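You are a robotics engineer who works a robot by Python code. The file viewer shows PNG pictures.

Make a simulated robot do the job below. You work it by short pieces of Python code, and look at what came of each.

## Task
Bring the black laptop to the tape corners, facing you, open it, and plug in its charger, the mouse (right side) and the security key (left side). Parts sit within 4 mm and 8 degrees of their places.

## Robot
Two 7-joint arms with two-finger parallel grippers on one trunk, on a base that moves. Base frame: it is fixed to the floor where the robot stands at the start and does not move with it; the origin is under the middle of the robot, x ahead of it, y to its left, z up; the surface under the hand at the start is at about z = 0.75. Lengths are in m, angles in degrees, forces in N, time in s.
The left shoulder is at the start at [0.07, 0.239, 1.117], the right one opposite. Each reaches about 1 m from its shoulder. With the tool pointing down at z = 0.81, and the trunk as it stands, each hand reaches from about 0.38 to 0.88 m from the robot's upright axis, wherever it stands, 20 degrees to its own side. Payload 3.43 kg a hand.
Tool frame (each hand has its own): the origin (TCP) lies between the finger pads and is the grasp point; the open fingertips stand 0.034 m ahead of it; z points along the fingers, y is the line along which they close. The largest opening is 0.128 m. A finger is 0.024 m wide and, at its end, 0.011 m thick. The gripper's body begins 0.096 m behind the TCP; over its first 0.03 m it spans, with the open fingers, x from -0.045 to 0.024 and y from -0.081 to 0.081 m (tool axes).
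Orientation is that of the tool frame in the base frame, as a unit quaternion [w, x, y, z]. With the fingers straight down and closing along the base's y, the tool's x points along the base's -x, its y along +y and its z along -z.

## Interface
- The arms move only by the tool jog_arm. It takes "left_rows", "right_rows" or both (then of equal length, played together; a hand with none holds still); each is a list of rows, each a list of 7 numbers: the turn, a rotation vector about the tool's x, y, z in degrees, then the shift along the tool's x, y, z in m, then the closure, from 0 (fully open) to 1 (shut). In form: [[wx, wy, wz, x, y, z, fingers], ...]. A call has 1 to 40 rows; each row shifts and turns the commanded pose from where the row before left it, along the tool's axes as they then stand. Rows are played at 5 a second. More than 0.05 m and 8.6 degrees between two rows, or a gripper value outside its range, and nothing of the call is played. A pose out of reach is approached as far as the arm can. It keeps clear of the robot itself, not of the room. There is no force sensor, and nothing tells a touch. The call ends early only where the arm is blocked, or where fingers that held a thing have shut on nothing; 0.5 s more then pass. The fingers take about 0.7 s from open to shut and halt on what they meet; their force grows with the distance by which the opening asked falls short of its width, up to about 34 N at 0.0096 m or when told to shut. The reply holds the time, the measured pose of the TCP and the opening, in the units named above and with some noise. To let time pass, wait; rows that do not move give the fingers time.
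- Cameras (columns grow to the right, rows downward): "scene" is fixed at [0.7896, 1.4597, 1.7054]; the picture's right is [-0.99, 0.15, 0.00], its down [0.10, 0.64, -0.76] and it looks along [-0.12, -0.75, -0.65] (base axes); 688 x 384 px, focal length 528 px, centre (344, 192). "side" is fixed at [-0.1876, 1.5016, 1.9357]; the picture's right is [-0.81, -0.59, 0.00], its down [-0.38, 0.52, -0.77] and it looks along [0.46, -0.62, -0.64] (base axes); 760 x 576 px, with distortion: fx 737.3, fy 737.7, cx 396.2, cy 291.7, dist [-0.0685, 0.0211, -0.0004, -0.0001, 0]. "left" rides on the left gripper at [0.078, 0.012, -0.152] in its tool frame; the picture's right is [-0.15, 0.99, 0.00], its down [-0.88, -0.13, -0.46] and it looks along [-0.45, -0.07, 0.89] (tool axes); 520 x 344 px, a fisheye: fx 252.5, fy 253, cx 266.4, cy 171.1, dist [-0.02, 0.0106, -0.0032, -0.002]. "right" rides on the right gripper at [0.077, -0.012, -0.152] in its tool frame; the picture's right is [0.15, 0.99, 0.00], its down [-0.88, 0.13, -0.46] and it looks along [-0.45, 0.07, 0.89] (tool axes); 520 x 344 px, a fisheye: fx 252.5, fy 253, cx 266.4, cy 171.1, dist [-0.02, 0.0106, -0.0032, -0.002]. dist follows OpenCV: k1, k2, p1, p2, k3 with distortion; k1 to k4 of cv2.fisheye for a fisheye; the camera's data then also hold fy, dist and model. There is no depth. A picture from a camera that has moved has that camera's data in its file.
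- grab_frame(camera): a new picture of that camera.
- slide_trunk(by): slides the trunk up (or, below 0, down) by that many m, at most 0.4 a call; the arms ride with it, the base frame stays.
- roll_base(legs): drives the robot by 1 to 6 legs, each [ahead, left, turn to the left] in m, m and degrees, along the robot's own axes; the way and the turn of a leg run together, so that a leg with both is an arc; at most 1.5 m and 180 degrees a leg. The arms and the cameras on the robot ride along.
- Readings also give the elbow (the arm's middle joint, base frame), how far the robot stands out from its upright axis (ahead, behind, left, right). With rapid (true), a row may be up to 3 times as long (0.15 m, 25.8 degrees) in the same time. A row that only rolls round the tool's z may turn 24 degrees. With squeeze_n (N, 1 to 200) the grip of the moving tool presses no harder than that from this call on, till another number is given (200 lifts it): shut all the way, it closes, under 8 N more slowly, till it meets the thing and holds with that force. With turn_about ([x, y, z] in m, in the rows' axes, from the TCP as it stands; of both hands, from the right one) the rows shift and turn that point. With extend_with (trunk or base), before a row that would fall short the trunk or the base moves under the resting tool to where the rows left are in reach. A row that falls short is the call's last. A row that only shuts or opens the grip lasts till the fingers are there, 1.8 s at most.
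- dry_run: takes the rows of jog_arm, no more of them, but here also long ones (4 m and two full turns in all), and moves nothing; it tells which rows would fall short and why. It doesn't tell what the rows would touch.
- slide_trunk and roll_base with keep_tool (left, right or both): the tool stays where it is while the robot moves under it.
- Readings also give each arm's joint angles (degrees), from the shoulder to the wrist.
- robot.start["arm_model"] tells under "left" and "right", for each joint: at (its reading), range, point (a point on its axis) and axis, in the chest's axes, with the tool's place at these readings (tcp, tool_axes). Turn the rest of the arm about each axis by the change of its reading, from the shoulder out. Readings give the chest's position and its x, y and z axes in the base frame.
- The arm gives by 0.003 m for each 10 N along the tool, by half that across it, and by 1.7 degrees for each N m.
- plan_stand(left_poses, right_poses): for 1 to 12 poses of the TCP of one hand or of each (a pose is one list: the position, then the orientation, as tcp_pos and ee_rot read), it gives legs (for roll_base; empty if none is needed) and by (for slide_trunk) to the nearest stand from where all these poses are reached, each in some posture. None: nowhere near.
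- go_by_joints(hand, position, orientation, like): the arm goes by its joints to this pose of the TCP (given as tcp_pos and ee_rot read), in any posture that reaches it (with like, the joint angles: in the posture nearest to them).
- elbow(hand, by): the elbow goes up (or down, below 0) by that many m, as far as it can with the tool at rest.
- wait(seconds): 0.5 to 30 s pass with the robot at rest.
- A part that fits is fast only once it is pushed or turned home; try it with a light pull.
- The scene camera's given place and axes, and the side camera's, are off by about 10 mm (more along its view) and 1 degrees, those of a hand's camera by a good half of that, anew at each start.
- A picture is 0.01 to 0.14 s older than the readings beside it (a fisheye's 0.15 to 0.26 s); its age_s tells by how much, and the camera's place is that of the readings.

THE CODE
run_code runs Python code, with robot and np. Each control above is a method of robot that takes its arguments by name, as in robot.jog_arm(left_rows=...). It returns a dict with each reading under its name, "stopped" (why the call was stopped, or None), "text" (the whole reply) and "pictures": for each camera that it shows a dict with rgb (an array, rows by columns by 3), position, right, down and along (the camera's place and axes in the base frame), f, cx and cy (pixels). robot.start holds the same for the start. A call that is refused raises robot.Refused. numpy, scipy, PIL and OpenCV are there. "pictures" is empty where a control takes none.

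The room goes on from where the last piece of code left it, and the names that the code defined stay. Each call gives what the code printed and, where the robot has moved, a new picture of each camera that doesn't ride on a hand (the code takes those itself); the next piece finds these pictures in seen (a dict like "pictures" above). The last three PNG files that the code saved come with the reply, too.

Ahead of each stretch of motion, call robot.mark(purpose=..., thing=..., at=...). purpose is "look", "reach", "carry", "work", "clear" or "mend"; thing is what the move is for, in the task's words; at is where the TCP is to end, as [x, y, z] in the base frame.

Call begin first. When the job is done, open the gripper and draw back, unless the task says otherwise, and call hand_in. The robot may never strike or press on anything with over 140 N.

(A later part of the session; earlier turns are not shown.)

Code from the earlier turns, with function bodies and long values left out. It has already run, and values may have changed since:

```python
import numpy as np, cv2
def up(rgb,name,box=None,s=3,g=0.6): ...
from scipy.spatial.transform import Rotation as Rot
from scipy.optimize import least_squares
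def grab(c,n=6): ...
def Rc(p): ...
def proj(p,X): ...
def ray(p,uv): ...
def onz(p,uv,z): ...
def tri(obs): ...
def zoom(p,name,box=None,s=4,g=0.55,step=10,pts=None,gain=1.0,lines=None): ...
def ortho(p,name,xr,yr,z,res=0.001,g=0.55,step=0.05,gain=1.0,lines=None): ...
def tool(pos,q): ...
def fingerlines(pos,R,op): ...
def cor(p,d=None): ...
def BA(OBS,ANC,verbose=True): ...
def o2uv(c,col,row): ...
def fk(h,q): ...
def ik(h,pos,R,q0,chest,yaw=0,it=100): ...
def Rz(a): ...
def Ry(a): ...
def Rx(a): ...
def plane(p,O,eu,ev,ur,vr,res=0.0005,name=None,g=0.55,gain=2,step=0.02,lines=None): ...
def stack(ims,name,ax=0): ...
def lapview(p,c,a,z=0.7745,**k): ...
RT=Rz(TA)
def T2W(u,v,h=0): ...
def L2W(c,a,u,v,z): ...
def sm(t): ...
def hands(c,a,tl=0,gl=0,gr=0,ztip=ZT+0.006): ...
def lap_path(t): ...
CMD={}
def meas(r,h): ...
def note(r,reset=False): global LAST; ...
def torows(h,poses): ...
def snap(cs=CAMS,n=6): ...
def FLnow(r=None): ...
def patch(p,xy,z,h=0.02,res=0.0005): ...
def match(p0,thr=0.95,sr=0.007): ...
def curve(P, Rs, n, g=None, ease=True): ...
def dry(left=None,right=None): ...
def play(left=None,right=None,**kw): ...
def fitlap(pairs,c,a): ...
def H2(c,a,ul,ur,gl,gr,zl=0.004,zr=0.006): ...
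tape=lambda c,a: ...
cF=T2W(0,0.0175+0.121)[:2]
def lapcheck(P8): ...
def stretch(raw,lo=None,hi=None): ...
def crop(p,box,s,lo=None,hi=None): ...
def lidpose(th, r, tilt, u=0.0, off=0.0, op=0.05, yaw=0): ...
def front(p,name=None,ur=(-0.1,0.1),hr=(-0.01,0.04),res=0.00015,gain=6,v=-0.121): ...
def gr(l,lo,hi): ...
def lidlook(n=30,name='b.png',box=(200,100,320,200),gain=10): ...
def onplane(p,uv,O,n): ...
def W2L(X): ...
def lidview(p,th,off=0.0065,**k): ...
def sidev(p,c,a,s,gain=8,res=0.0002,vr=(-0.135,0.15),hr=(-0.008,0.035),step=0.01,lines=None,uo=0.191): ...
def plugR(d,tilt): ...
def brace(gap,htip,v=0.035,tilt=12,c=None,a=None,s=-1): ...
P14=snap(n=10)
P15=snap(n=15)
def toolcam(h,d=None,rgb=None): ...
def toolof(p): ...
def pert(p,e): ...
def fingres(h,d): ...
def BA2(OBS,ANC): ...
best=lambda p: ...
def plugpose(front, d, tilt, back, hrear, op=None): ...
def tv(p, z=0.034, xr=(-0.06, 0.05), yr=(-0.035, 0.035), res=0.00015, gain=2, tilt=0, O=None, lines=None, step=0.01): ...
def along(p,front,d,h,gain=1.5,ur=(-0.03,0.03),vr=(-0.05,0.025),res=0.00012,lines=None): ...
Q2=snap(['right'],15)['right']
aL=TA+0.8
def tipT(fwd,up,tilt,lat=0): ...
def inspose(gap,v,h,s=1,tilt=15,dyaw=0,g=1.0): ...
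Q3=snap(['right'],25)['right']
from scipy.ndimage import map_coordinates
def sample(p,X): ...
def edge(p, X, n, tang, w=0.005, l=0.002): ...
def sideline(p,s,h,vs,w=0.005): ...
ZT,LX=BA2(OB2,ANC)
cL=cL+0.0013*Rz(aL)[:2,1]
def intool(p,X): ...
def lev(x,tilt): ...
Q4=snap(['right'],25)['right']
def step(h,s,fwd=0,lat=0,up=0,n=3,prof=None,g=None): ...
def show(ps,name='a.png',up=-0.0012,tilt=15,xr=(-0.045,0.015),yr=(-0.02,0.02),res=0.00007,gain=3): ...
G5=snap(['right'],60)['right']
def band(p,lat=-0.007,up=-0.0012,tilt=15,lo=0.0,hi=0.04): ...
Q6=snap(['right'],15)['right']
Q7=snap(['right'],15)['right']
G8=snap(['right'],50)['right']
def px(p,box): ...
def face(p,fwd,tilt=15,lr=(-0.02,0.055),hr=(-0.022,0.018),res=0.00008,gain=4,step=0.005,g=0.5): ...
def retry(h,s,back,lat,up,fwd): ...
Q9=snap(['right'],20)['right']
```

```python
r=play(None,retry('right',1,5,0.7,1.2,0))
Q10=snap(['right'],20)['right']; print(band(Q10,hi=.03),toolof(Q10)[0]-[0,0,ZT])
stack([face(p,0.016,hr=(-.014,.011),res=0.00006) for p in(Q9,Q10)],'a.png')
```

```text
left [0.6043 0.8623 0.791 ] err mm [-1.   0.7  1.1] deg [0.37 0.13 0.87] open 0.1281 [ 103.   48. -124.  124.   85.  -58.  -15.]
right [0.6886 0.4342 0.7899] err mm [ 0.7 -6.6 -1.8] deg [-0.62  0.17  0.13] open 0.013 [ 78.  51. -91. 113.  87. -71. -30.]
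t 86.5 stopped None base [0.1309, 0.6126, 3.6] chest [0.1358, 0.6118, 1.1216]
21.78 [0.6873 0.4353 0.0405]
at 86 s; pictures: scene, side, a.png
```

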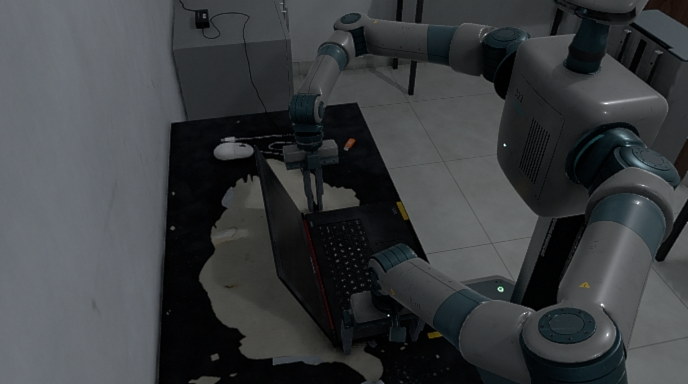

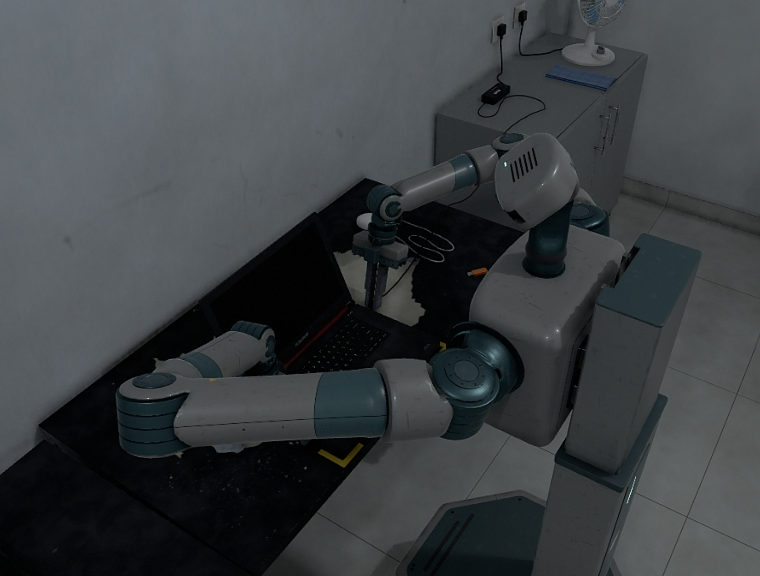

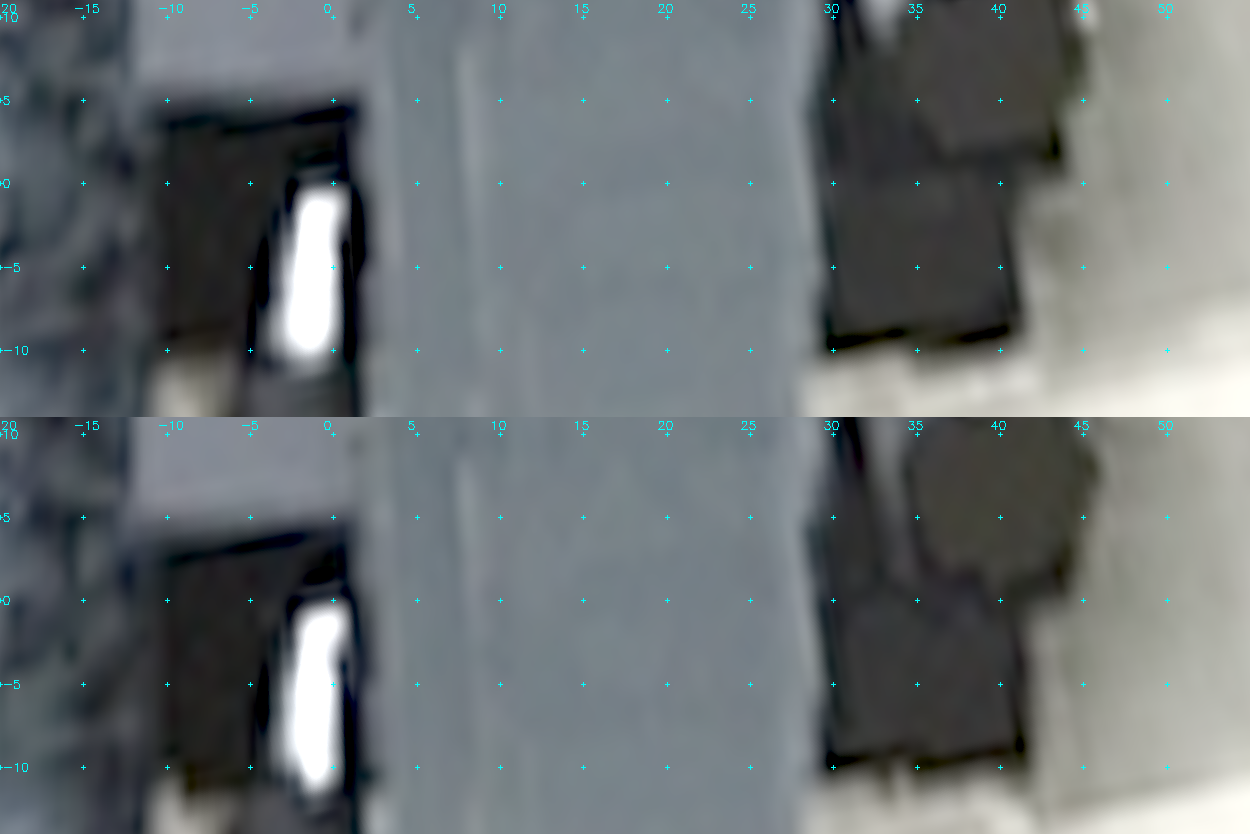

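```python
show([Q2,Q3,G5,Q9,Q10],xr=(-0.03,0.045),yr=(-0.012,0.012),res=0.00007,gain=2)
P17=snap(['scene','left','side'],15)
def lapshift(p,ref=None):
    ref=ref or P14['scene']
    f=lambda q: cv2.GaussianBlur(plane(cor(q),np.r_[cF,ZT+0.018],-RT[:,1],RT[:,0],(-0.02,0.18),(-0.11,0.12),res=0.0005)[0].mean(2),(0,0),3)
    a,b=f(ref),f(p); a=np.log(a.clip(2,60)).astype(np.float32); b=np.log(b.clip(2,60)).astype(np.float32)
    a-=cv2.GaussianBlur(a,(0,0),15); b-=cv2.GaussianBlur(b,(0,0),15)
    cc,W=cv2.findTransformECC(a,b,np.eye(2,3,dtype=np.float32),cv2.MOTION_EUCLIDEAN,(3,100,1e-6))
    c=np.array([40,240,1.]); d=(W@c-c[:2])*0.5
    print('cc %.2f du %.1f dv %.1f dyaw %.2f'%(cc,d[0],-d[1],-np.degrees(np.arctan2(W[1,0],W[0,0]))))
lapshift(P15['scene']); lapshift(P17['scene'])
zoom(Q10,'b.png',s=2.5,step=20,gain=2.5)
zoom(P17['side'],'c.png',(330,170,490,330),s=7,gain=2)
```

```text
cc 0.86 du -0.0 dv 0.1 dyaw -0.01
cc 0.85 du 0.1 dv 0.2 dyaw 0.04
at 86 s; pictures: a.png, b.png, c.png
```

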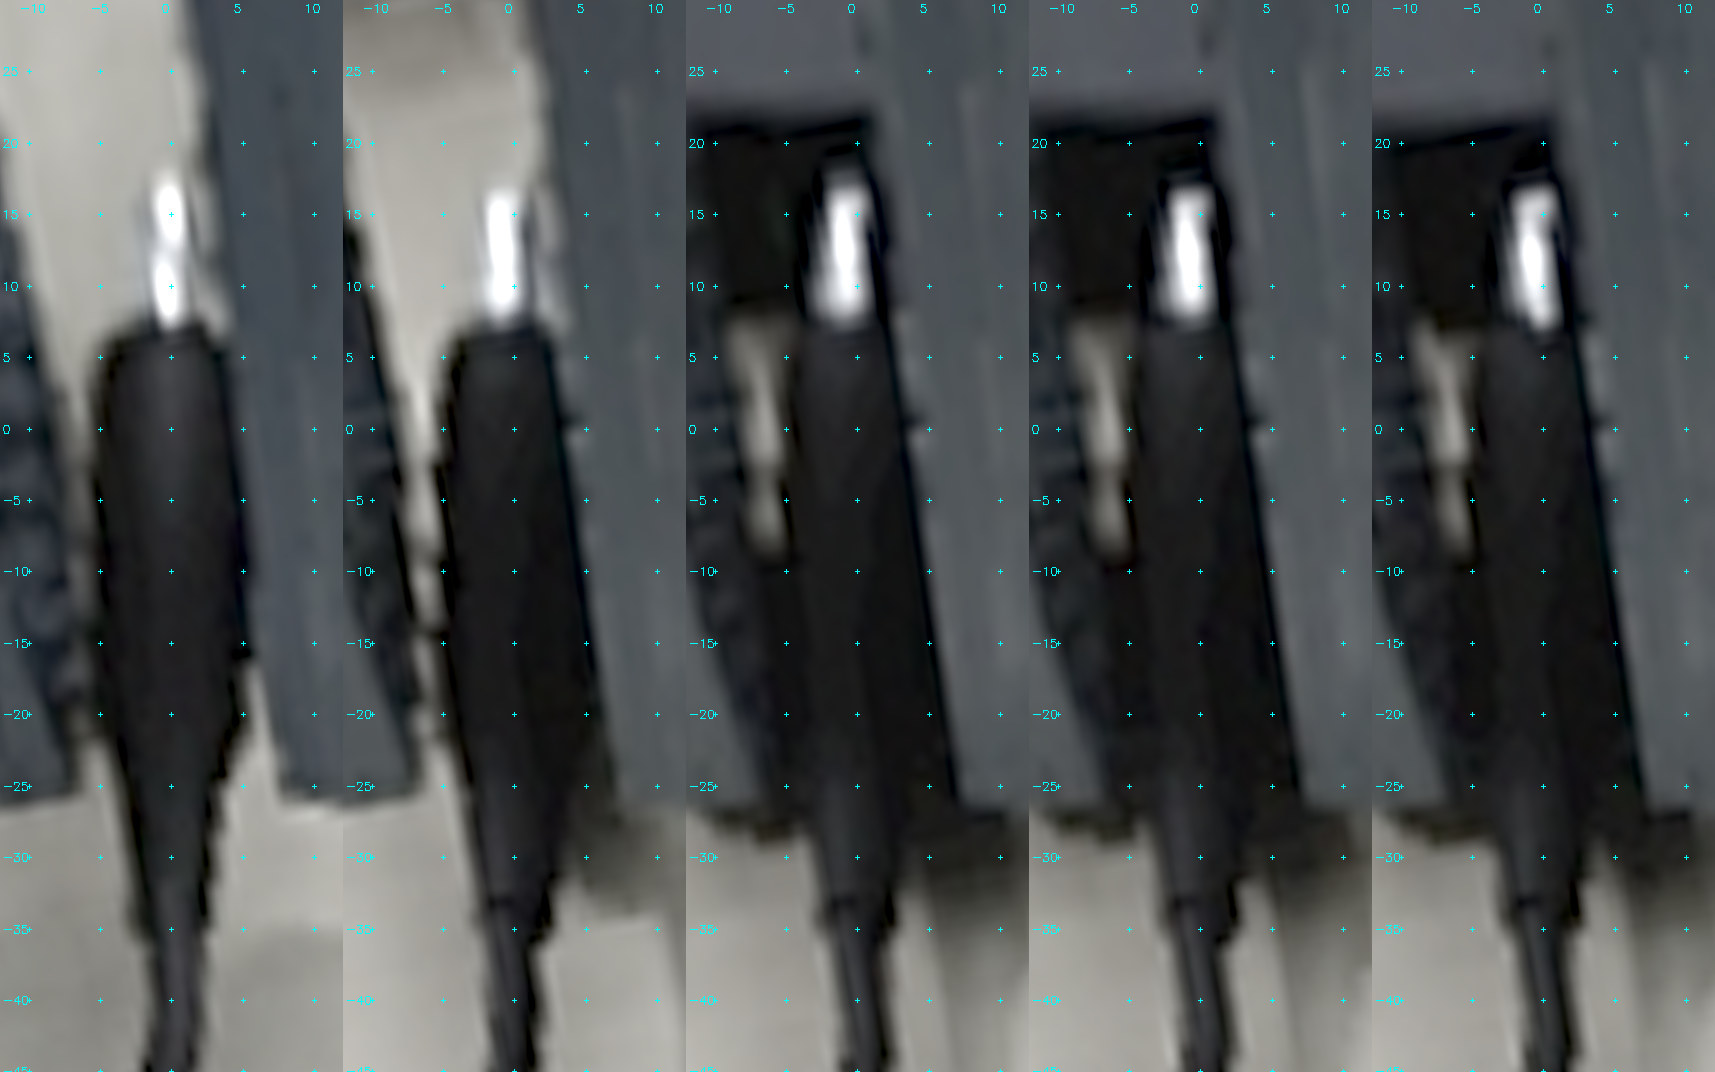

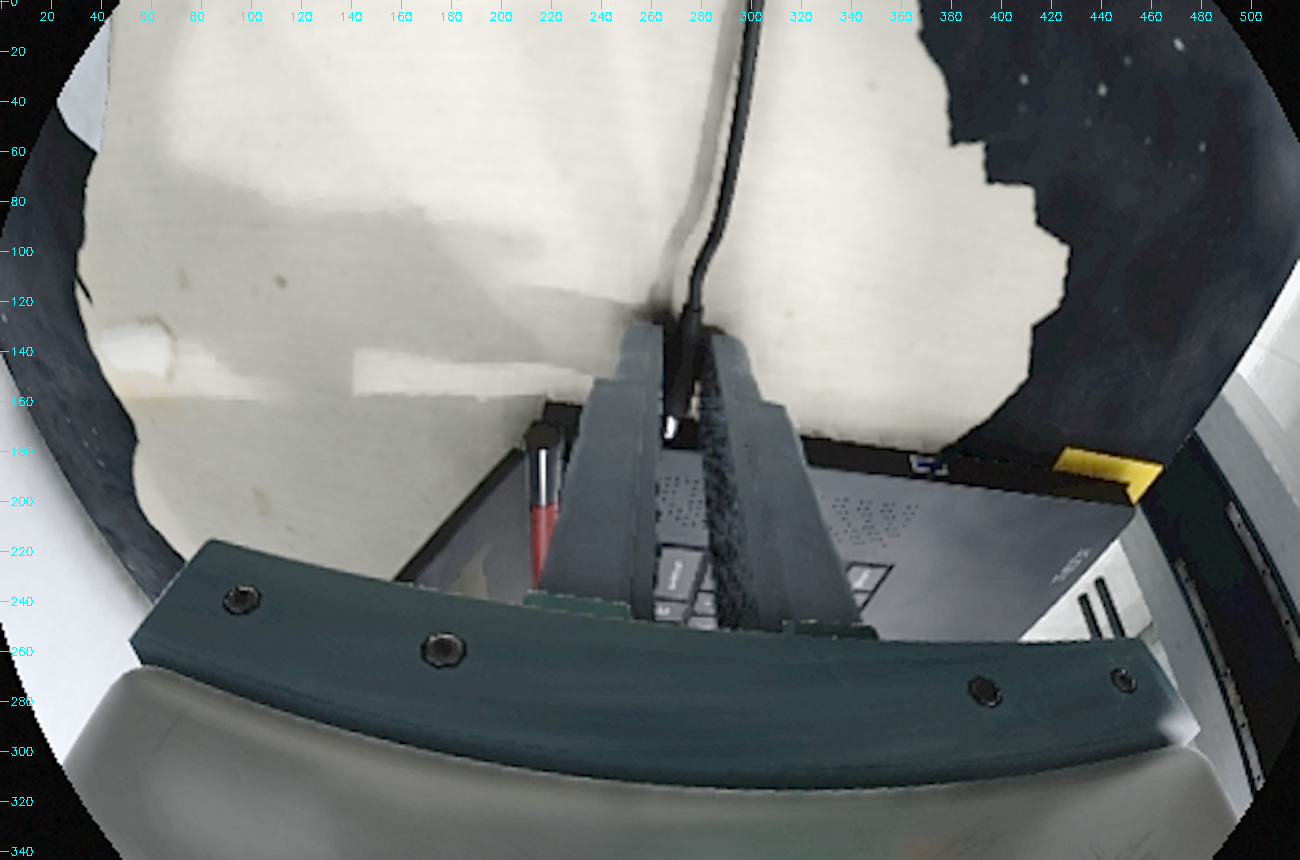

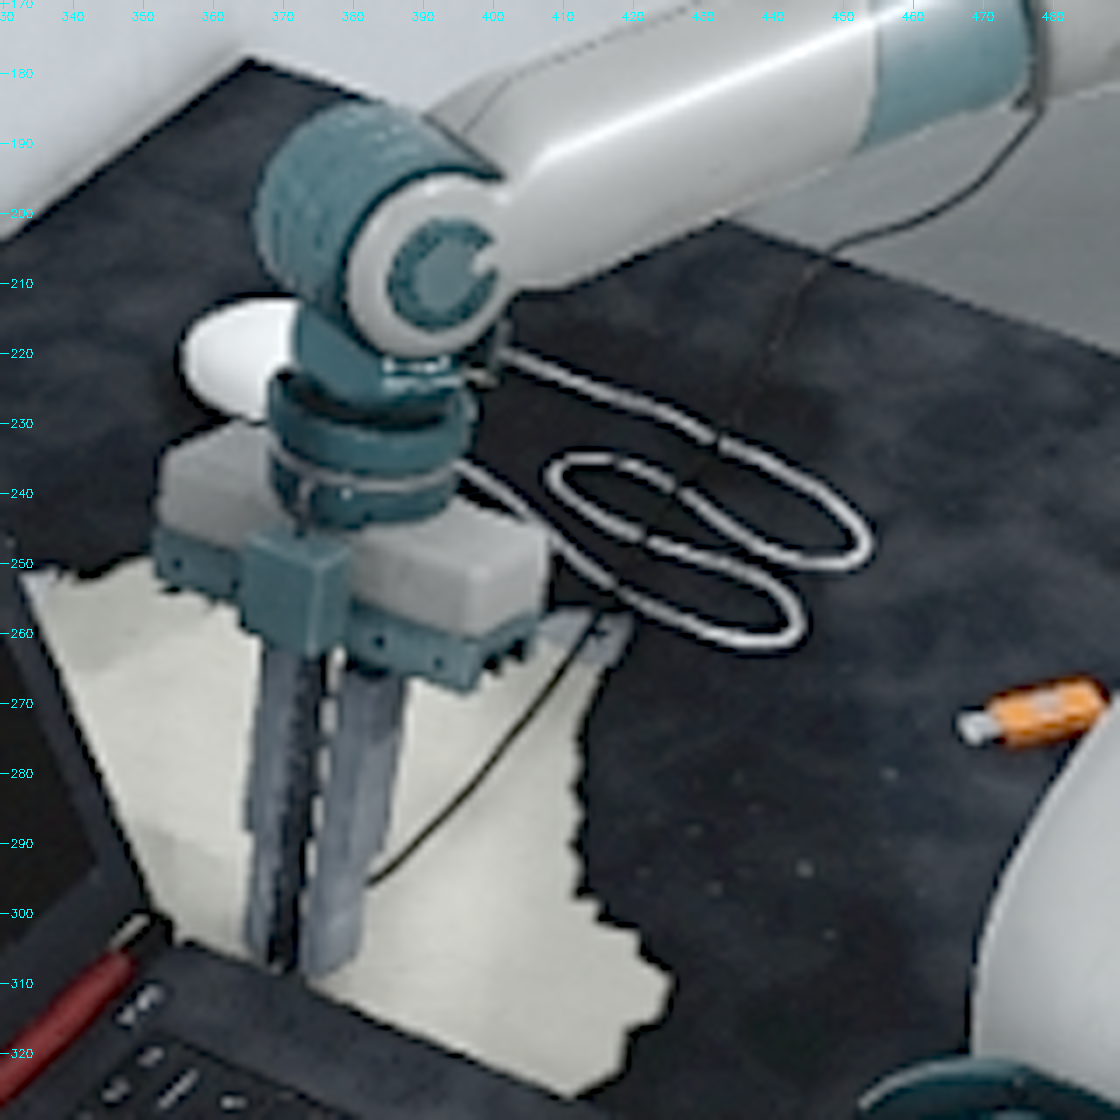

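```python
def rel(h,s,pts):
    p,R=CMD[h]; M=Rz(aL+90*s)
    return [(p+(f*M[:,0]-l*M[:,1]+[0,0,u])/1000,R) for f,l,u in pts]
r=play(None,rel('right',1,[(-2,0.3,0),(-2,1.0,0),(-2,1.7,0),(-2,2.4,0),(-2,3.0,0)]))
Q11=snap(['right'],20)['right']; print(band(Q11,hi=.03),toolof(Q11)[0]-[0,0,ZT])
stack([face(p,0.016,hr=(-.014,.011),res=0.00006) for p in(Q10,Q11)],'a.png')
```

```text
left [0.6042 0.8624 0.7911] err mm [-1.1  0.8  1.2] deg [ 0.22 -0.04  0.8 ] open 0.1281 [ 103.   48. -124.  124.   85.  -57.  -15.]
right [0.689  0.4343 0.7899] err mm [-2.  -4.7 -1.8] deg [-0.62  0.45  0.5 ] open 0.013 [ 78.  51. -91. 112.  87. -71. -30.]
t 87.5 stopped None base [0.1309, 0.6128, 3.6] chest [0.1356, 0.6121, 1.1216]
21.75 [0.6873 0.4343 0.0421]
at 88 s; pictures: scene, side, a.png
```

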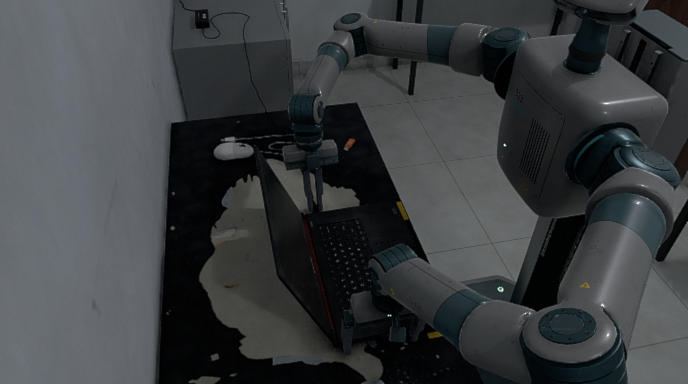

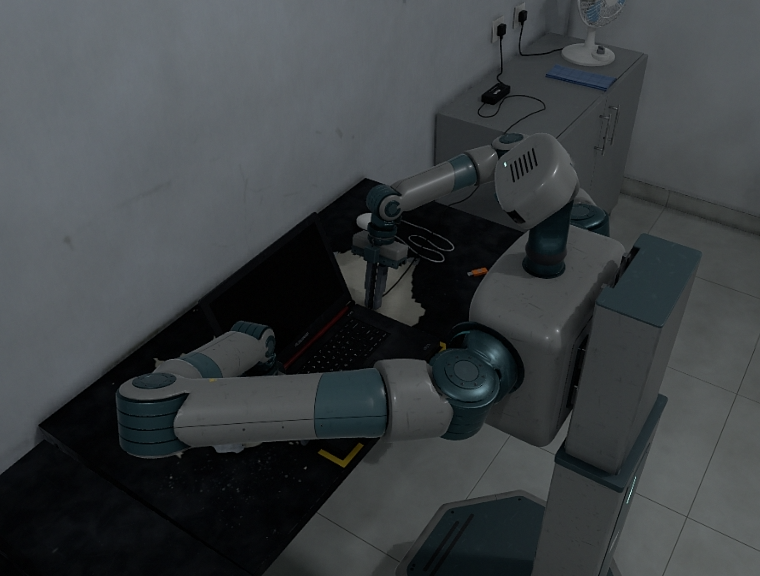

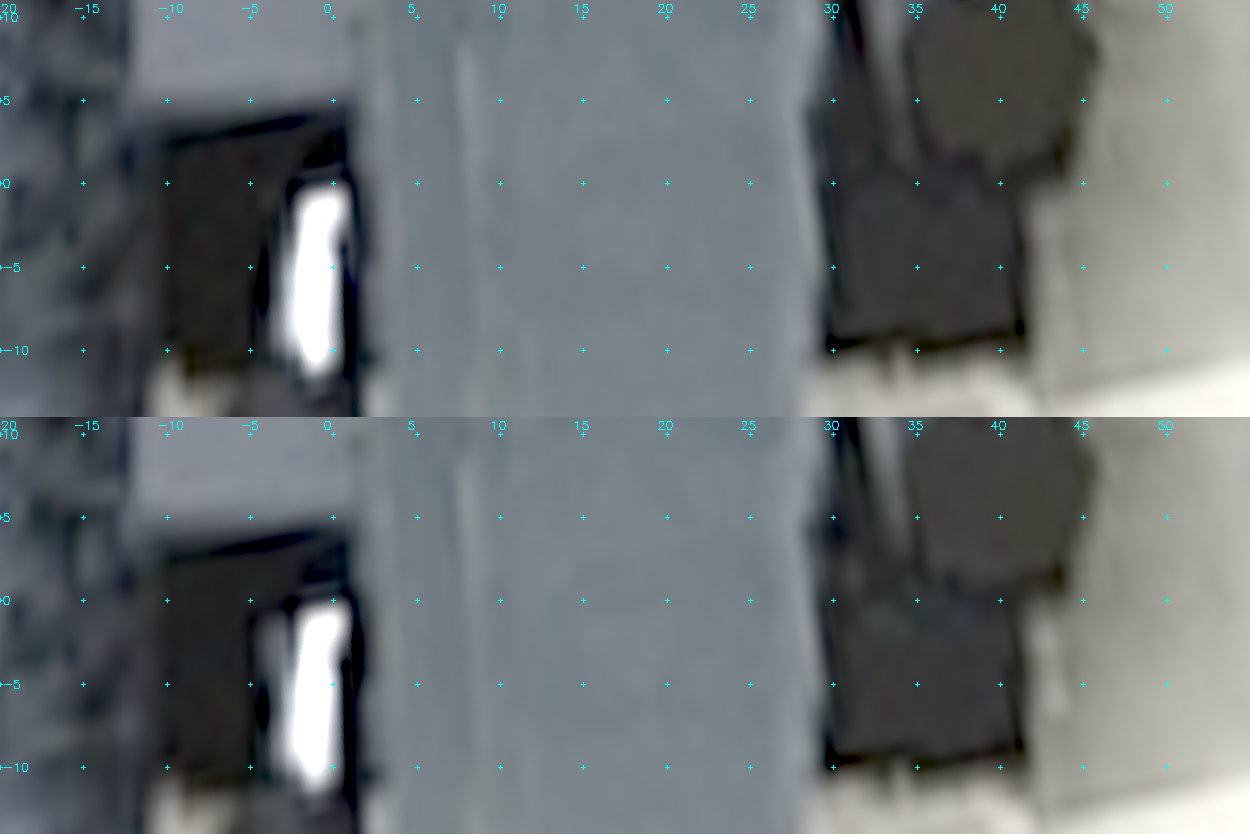

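```python
r=play(rel('left',-1,[(0.5,0,0),(1,0,0),(1.5,0,0),(2,0,0),(2.5,0,0)]),rel('right',1,[(1,-1.5,-0.4),(2.5,-2.2,-0.7),(4,-2.2,-0.7),(5,-2.2,-0.7),(6,-2.2,-0.7)]))
Q12=snap(['right'],20)['right']; print(band(Q12,hi=.03),toolof(Q12)[0]-[0,0,ZT])
stack([face(p,0.016,hr=(-.014,.011),res=0.00006) for p in(Q11,Q12)],'a.png')
lapshift(snap(['scene'],10)['scene'])
```

```text
left [0.6052 0.8626 0.7895] err mm [-0.3  3.5 -0.4] deg [0.62 0.06 0.96] open 0.1281 [ 103.   48. -124.  124.   85.  -58.  -15.]
right [0.6877 0.4358 0.7902] err mm [-0.7 -9.  -0.8] deg [-1.19  0.22  0.22] open 0.013 [ 80.  50. -92. 113.  87. -71. -29.]
t 88.9 stopped None base [0.1309, 0.6126, 3.6] chest [0.1357, 0.6112, 1.122]
21.75 [0.687  0.4349 0.0412]
cc 0.85 du 0.1 dv 0.2 dyaw 0.04
at 89 s; pictures: scene, side, a.png
```

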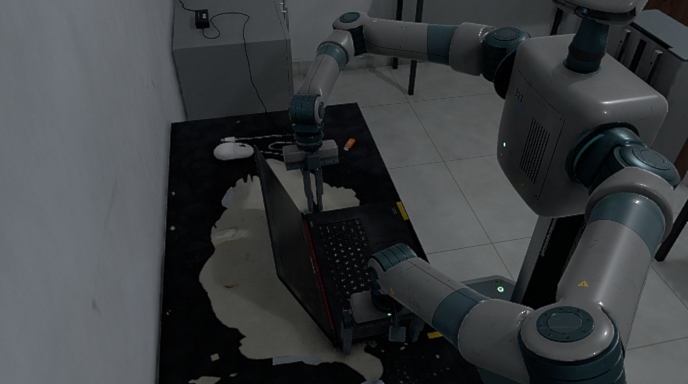

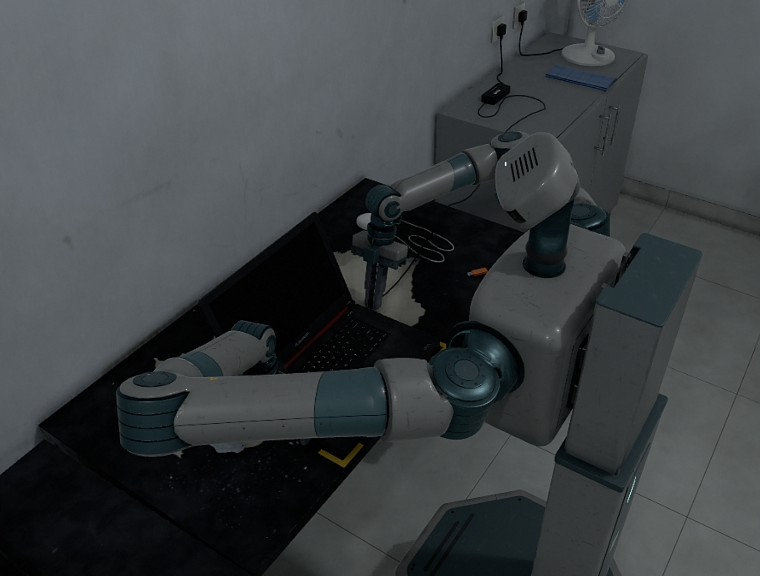

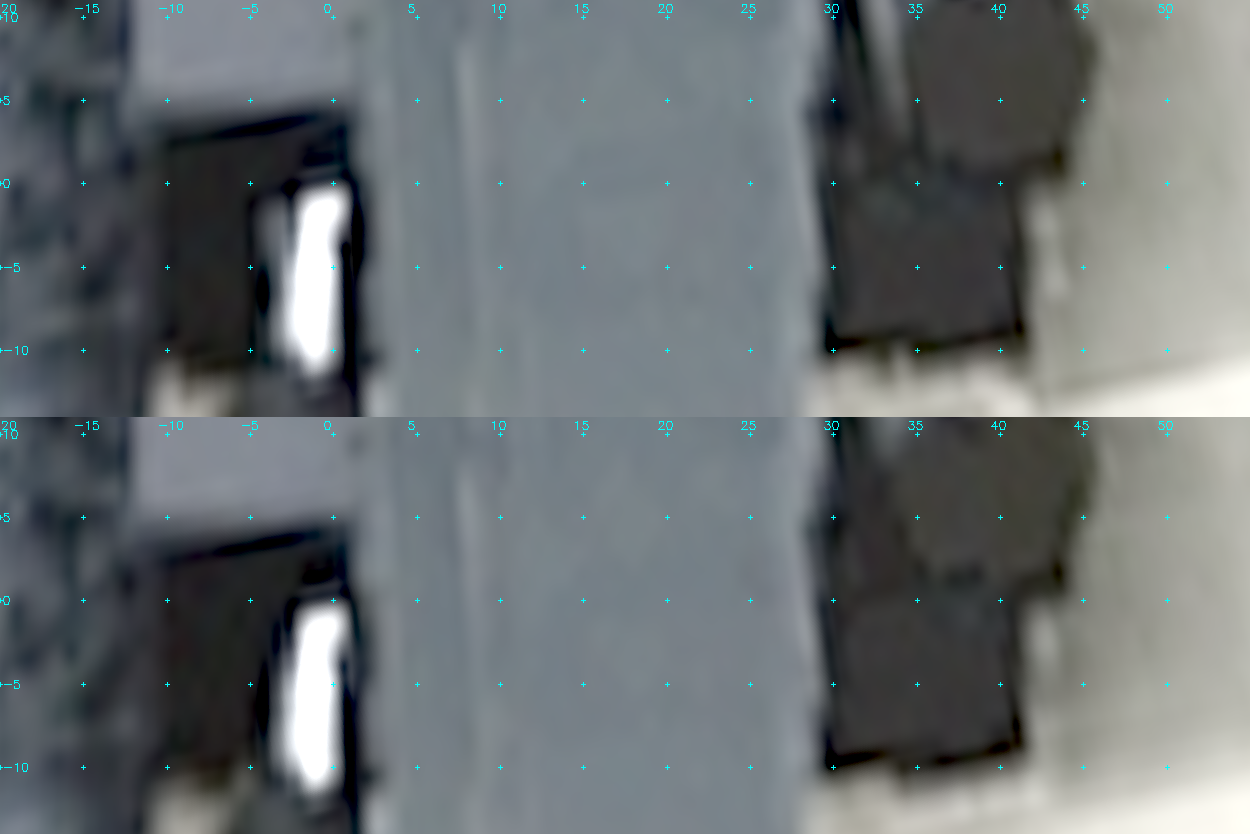

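```python
robot.mark(purpose='mend',thing='charger plug',at=[float(x) for x in rel('right',1,[(-17,2.5,0)])[0][0]])
r=play(rel('left',-1,[(-1,0,0),(-2,0,0),(-2,0,0),(-2,0,0)]),rel('right',1,[(-5,0,0),(-10,0.5,0),(-14,2,0),(-17,2.5,0)]))
Q13=snap(['right'],80)['right']; print(band(Q13,hi=.04),toolof(Q13)[0]-[0,0,ZT])
f13=band(Q13,hi=.04)/1000-0.006
stack([face(Q13,f13,hr=(-.014,.011),res=0.00006),face(Q13,f13,hr=(-.014,.011),res=0.00006,gain=50,g=1)],'a.png')
px(Q13,(262,176,277,191))
```

```text
left [0.6048 0.8631 0.7894] err mm [-0.6  2.  -0.5] deg [0.21 0.13 0.87] open 0.1281 [ 103.   48. -124.  124.   85.  -57.  -15.]
right [0.6922 0.4269 0.7916] err mm [ 0.1 -1.1  0.6] deg [0.03 0.03 0.11] open 0.013 [ 79.  52. -91. 112.  88. -70. -32.]
t 90.1 stopped None base [0.131, 0.6129, 3.6] chest [0.136, 0.6142, 1.122]
25.89 [0.6908 0.4273 0.0422]
       262   263   264   265   266   267   268   269   270   271   272   273   274   275   276
 176  17.2  16.5  12.6   2.6   7.2   6.5   3.3   5.6   1.6   0.2   0.2   0.4   1.4   1.3   1.2
 177  18.2  17.5  12.3   2.2   1.4   2.1   5.4  16.5   5.9   1.0   0.3   1.2   1.3   1.4   1.1
 178  18.2  15.3   7.9   1.1   1.8   3.8   9.4  22.4   8.5   2.2   1.2   2.4   2.2   1.9   1.6
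 179  19.5  14.0   3.3   0.5   0.7   0.7   1.1   2.8   0.6   1.1   1.1   1.1   2.2   2.1   2.0
 180  15.2   9.0   1.2   0.1   0.8   0.9   0.9   1.0   0.9   1.1   1.2   2.1   2.1   2.1   1.9
 181  15.4   9.0   0.5   0.8   0.9   0.8   0.9   0.9   1.0   0.9   1.1   2.2   2.1   2.0   2.0
 182  17.5  12.3   4.1   3.8   3.6   3.6   3.5   2.8   2.6   1.8   1.9   1.8   1.8   2.0   2.0
 183  16.9  16.2  14.1  15.0  15.3  14.7  13.6  12.7  10.7   9.0   6.4   2.9   2.2   1.2   0.5
 184  16.5  17.0  17.1  19.6  19.3  19.9  19.9  19.7  18.4  17.3  15.4  14.4  12.6  11.5  10.5
 185  16.6  18.1  20.3  20.4  20.5  20.7  20.7  20.8  20.7  19.6  19.8  19.9  18.7  18.7  17.6
 186  16.9  19.1  21.5  20.3  19.3  19.4  19.4  19.4  19.6  19.9  20.2  20.9  20.9  20.6  20.8
 187  17.9  20.0  20.3  20.5  19.4  19.6  19.5  19.5  19.6  19.8  19.7  20.3  20.3  20.4  20.4
 188  18.0  20.4  20.3  19.9  19.8  19.6  19.4  19.6  19.6  19.4  19.7  20.2  20.4  20.6  20.5
 189  18.3  20.9  20.8  20.6  19.8  19.9  19.5  19.5  19.4  19.5  20.4  20.4  20.5  20.4  20.6
 190  18.4  21.6  21.6  20.5  19.7  19.9  19.5  19.6  19.5  20.4  20.3  20.6  20.5  20.6  20.6
at 90 s; pictures: scene, side, a.png
```

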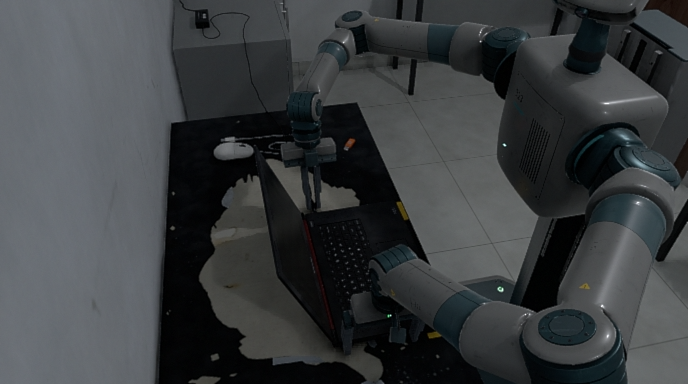

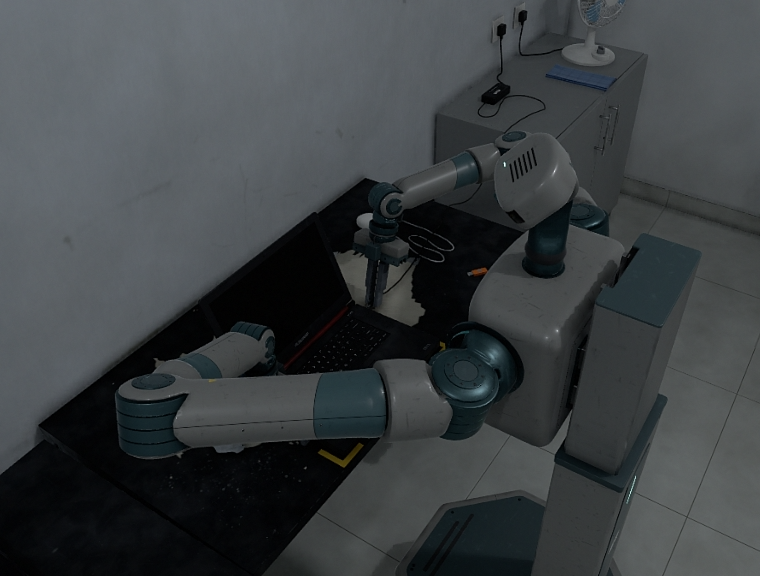

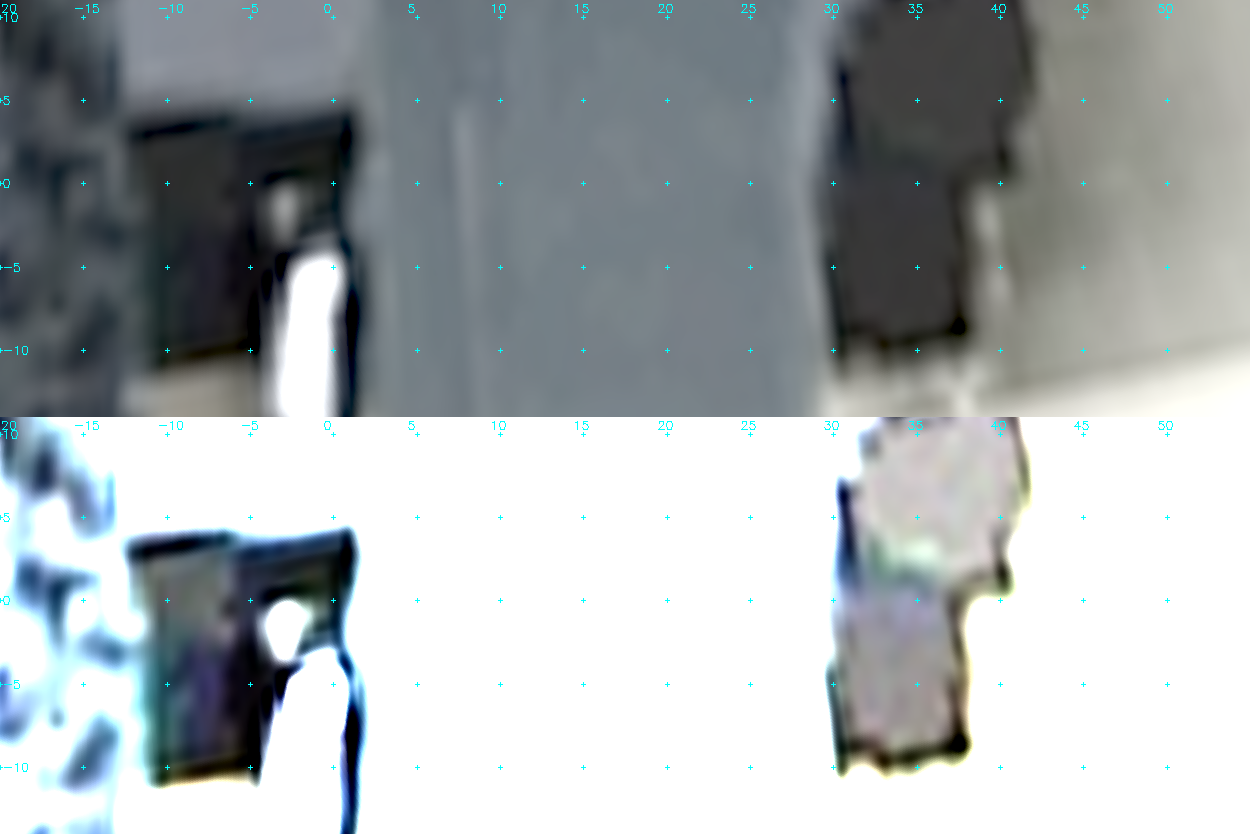

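```python
def edgepts(p,maskfn,thr=4,stepn=1):
    g=cv2.GaussianBlur(p['rgb'].mean(2),(0,0),1.0); gx=cv2.Sobel(g,cv2.CV_32F,1,0)/8; gy=cv2.Sobel(g,cv2.CV_32F,0,1)/8; m=np.hypot(gx,gy)
    E=cv2.Canny((gx*80).astype(np.int16),(gy*80).astype(np.int16),thr*80,thr*80,L2gradient=True)>0
    v,u=np.nonzero(E); n=np.c_[gx[v,u],gy[v,u]]/m[v,u][:,None]; uv=np.c_[u,v].astype(float)
    k=(m[v,u]/(g[v,u]+2)>0.33)&(u>5)&(u<514)&(v>5)&(np.hypot(u-266.4,v-171.1)<262); uv,n=uv[k],n[k]
    uv=uv+n*eoff(g,uv,n)[0][:,None]; X,ok=maskfn(uv)
    return X[ok][::stepn],n[ok][::stepn],uv[ok][::stepn]
def eoff(g,uv,n,w=3):
    s=np.arange(-w,w+.01,.25); Q=uv[:,None]+s[None,:,None]*n[:,None]
    pr=map_coordinates(g,[Q[...,1],Q[...,0]],order=1,mode='nearest'); d=np.clip(np.gradient(pr,axis=1),0,None)**2+1e-9
    return (d*s).sum(1)/d.sum(1),d.max(1)**.5*4
def register(p,X,n,base):
    g=cv2.GaussianBlur(p['rgb'].mean(2),(0,0),1.0); e=np.zeros(6); q=dict(base); q.pop('e',None)
    for it in range(7):
        uv=proj(cor(pert(q,e)),X); o,st=eoff(g,uv,n,5 if it<3 else 3); tgt=uv+n*o[:,None]; k=st>2
        f=lambda e: np.r_[((proj(cor(pert(q,e)),X[k])-tgt[k])*n[k]).sum(1)/0.3,e/np.r_[[.01]*3,[.003]*3]]
        s=least_squares(f,e,loss='cauchy',x_scale=.001); e=s.x
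    q=pert(q,e); q['rgb']=p['rgb']; return q,np.median(np.abs(s.fun))*.3,k.sum()
ref=dict(G5); rc=cor(ref)
def mk(uv):
    X=onz(rc,uv,ZT); L=W2L(X); Xd=onz(rc,uv,ZT+0.0179); Ld=W2L(Xd)
    side=(uv[:,0]<205)|(uv[:,0]>335)
    ok=side&(L[:,0]>0.197)&(uv[:,1]<205)&(L[:,1]>-0.14)
    return X,ok
X,n,uv=edgepts(ref,mk); print(len(X)); zoom(ref,'a.png',s=2,pts=uv[::3],gain=2,step=0)
TIP=tipT(0.016,-0.0023,15,-0.0005); REG={}
for nm,p in [('Q3',Q3),('Q4',Q4),('G5',G5),('Q6',Q6),('Q7',Q7),('G8',G8),('Q9',Q9),('Q10',Q10),('Q11',Q11),('Q12',Q12),('Q13',Q13)]:
    q,res,k=register(p,X,n,p); REG[nm]=q; t,R=toolof(q); print(nm,np.round(W2L(t+R@TIP)[0]*1000,2),'res %.2f'%res,k,np.round(np.degrees(Rot.from_matrix(R@plugR(aL+90,15).T).as_rotvec()),2))
```

```text
423
Q3 [223.36  92.23  17.24] res 0.03 423 [-0.08  0.09  0.98]
Q4 [194.03  88.66   9.94] res 0.02 423 [-0.12  0.16  0.15]
G5 [189.85  89.37   8.86] res 0.00 423 [-0.34  0.18  0.12]
Q6 [189.85  89.38   8.82] res 0.01 423 [-0.49  0.07  0.04]
Q7 [189.84  89.37   8.67] res 0.01 423 [-0.73  0.1   0.04]
G8 [189.84  88.69   6.81] res 0.02 423 [-0.37 -0.03  0.01]
Q9 [189.53  88.26   8.63] res 0.02 423 [-0.3  -0.02  0.1 ]
Q10 [189.49  87.86   9.22] res 0.02 423 [-0.55  0.17  0.21]
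Q11 [189.47  87.97   9.23] res 0.02 423 [-0.61  0.31  0.34]
Q12 [189.44  88.13   9.05] res 0.02 423 [-1.25  0.24  0.22]
Q13 [194.87  91.13  10.73] res 0.02 423 [-0.08  0.18  0.24]
at 90 s; pictures: a.png
```

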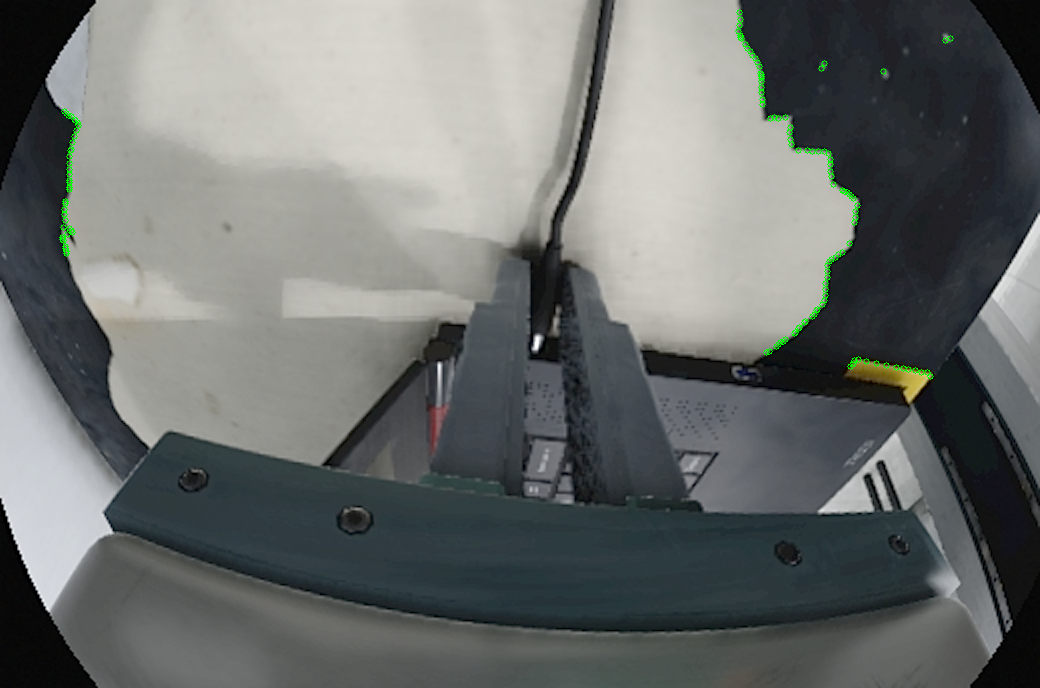

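```python
n_=-Rz(aL)[:,1]
for uo in(0.1898,0.1908):
    for nm,uv_ in[('Q3',(265.6,194.4)),('Q13',(269.0,177.6)),('G8',(267.55,176.4)),('Q4',(266.6,176))]: print(uo,nm,W2L(onplane(cor(REG[nm]),uv_,L2W(cL,aL,uo,0,ZT),n_))*1000)
A=[sidev(cor(REG[k]),cL,aL,1,gain=12,vr=(0.078,0.096),hr=(-0.002,0.022),res=0.00005,uo=0.18985,step=0.002) for k in('Q3','Q13','Q4','G8','Q9','Q11')]
stack([np.concatenate(A[:3],1),np.concatenate(A[3:],1)],'a.png')
A=[sidev(cor(REG[k]),cL,aL,1,gain=4,vr=(-0.02,0.008),hr=(-0.002,0.02),res=0.00007,uo=0.18985,step=0.005) for k in REG]
A.append(np.mean(A[1:],0).astype(np.uint8))
stack([np.concatenate(A[i:i+4],1) for i in(0,4,8)],'b.png')
```

```text
0.1898 Q3 [[189.8     88.1164  10.183 ]]
0.1898 Q13 [[189.8     88.5359  10.2354]]
0.1898 G8 [[189.8     87.9515  10.4043]]
0.1898 Q4 [[189.8     88.2736   8.7981]]
0.1908 Q3 [[190.8     88.2387  11.0929]]
0.1908 Q13 [[190.8     88.6606  11.2755]]
0.1908 G8 [[190.8     88.0605  11.4641]]
0.1908 Q4 [[190.8     88.3822   9.8501]]
at 90 s; pictures: a.png, b.png
```

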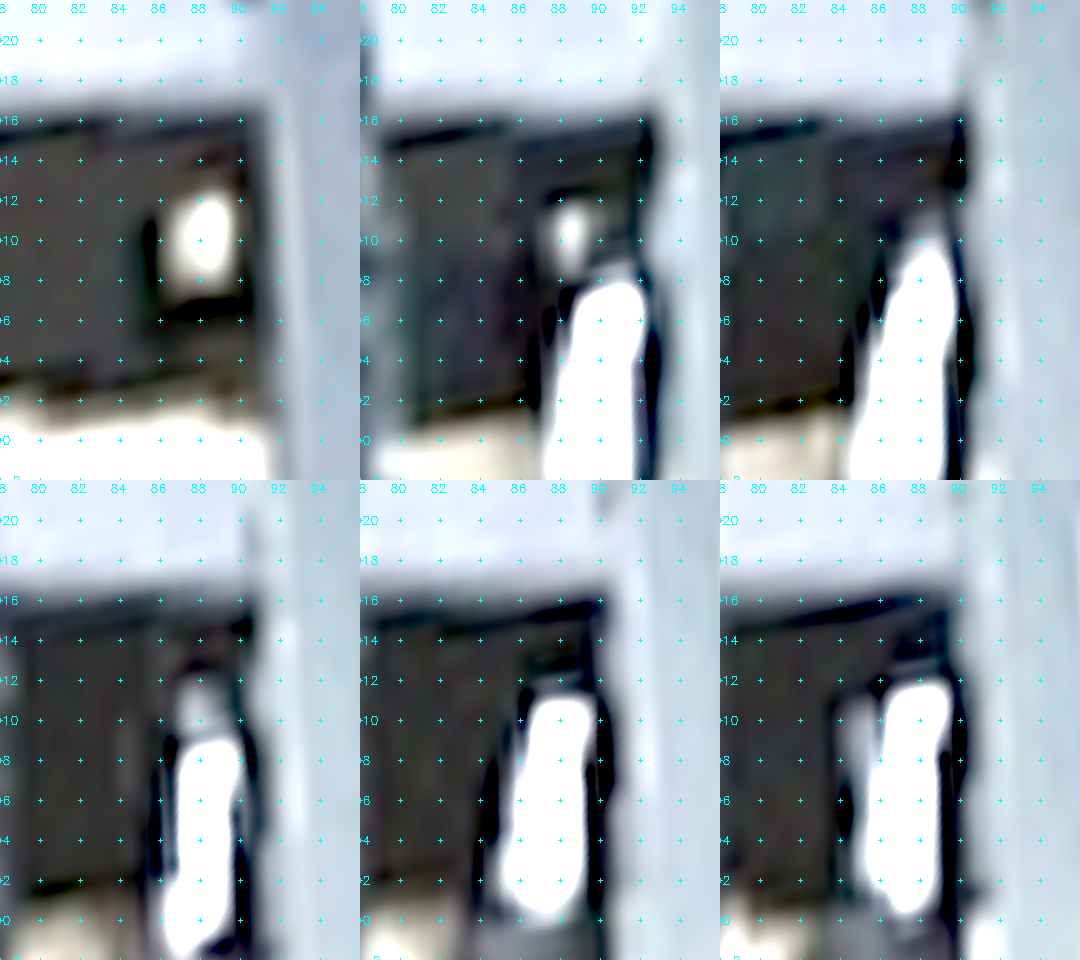

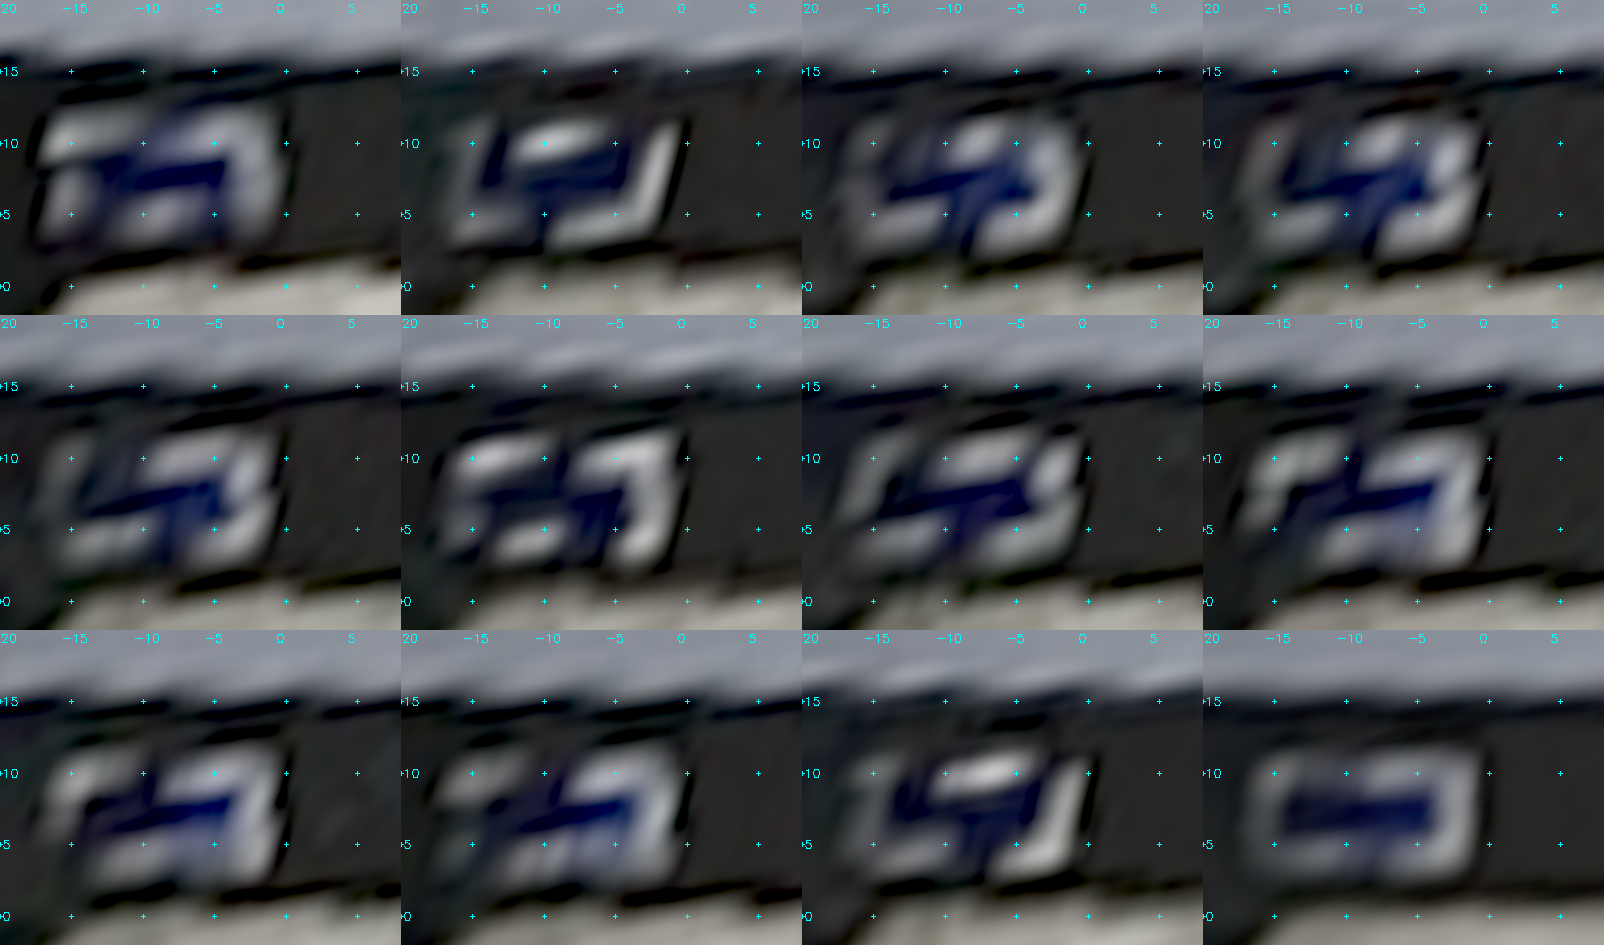

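```python
XR,NR=X,n
def where(n=12,h='right',X=None,N=None):
    p=snap([h],n)[h]; q,res,k=register(p,XR if X is None else X,NR if N is None else N,p); t,R=toolof(q)
    print('tip u,v,h',np.round(W2L(t+R@TIP)[0]*1000,2),'cmd',np.round(W2L(CMD[h][0]+CMD[h][1]@TIP)[0]*1000,2),'res %.2f'%res,k); return q
robot.mark(purpose='work',thing='charger plug',at=[float(x) for x in rel('right',1,[(17,-4,-2.4)])[0][0]])
r=play(None,rel('right',1,[(0.5,-2.3,-1.2),(1.5,-4.6,-2.6),(3,-4.6,-2.6),(5,-4.6,-2.6)]))
Q14=where()
```

```text
left [0.6053 0.863  0.7892] err mm [-0.1  1.9 -0.7] deg [0.21 0.13 0.87] open 0.1281 [ 103.   48. -124.  124.   85.  -57.  -15.]
right [0.6874 0.4316 0.7875] err mm [ 0.2 -1.1 -0.9] deg [0.04 0.19 0.21] open 0.013 [ 79.  52. -92. 113.  87. -70. -30.]
t 91.4 stopped None base [0.1309, 0.6127, 3.6] chest [0.1359, 0.6143, 1.1219]
tip u,v,h [193.72  86.67   7.03] cmd [189.89  88.3    7.46] res 0.02 423
at 91 s; pictures: scene, side
```

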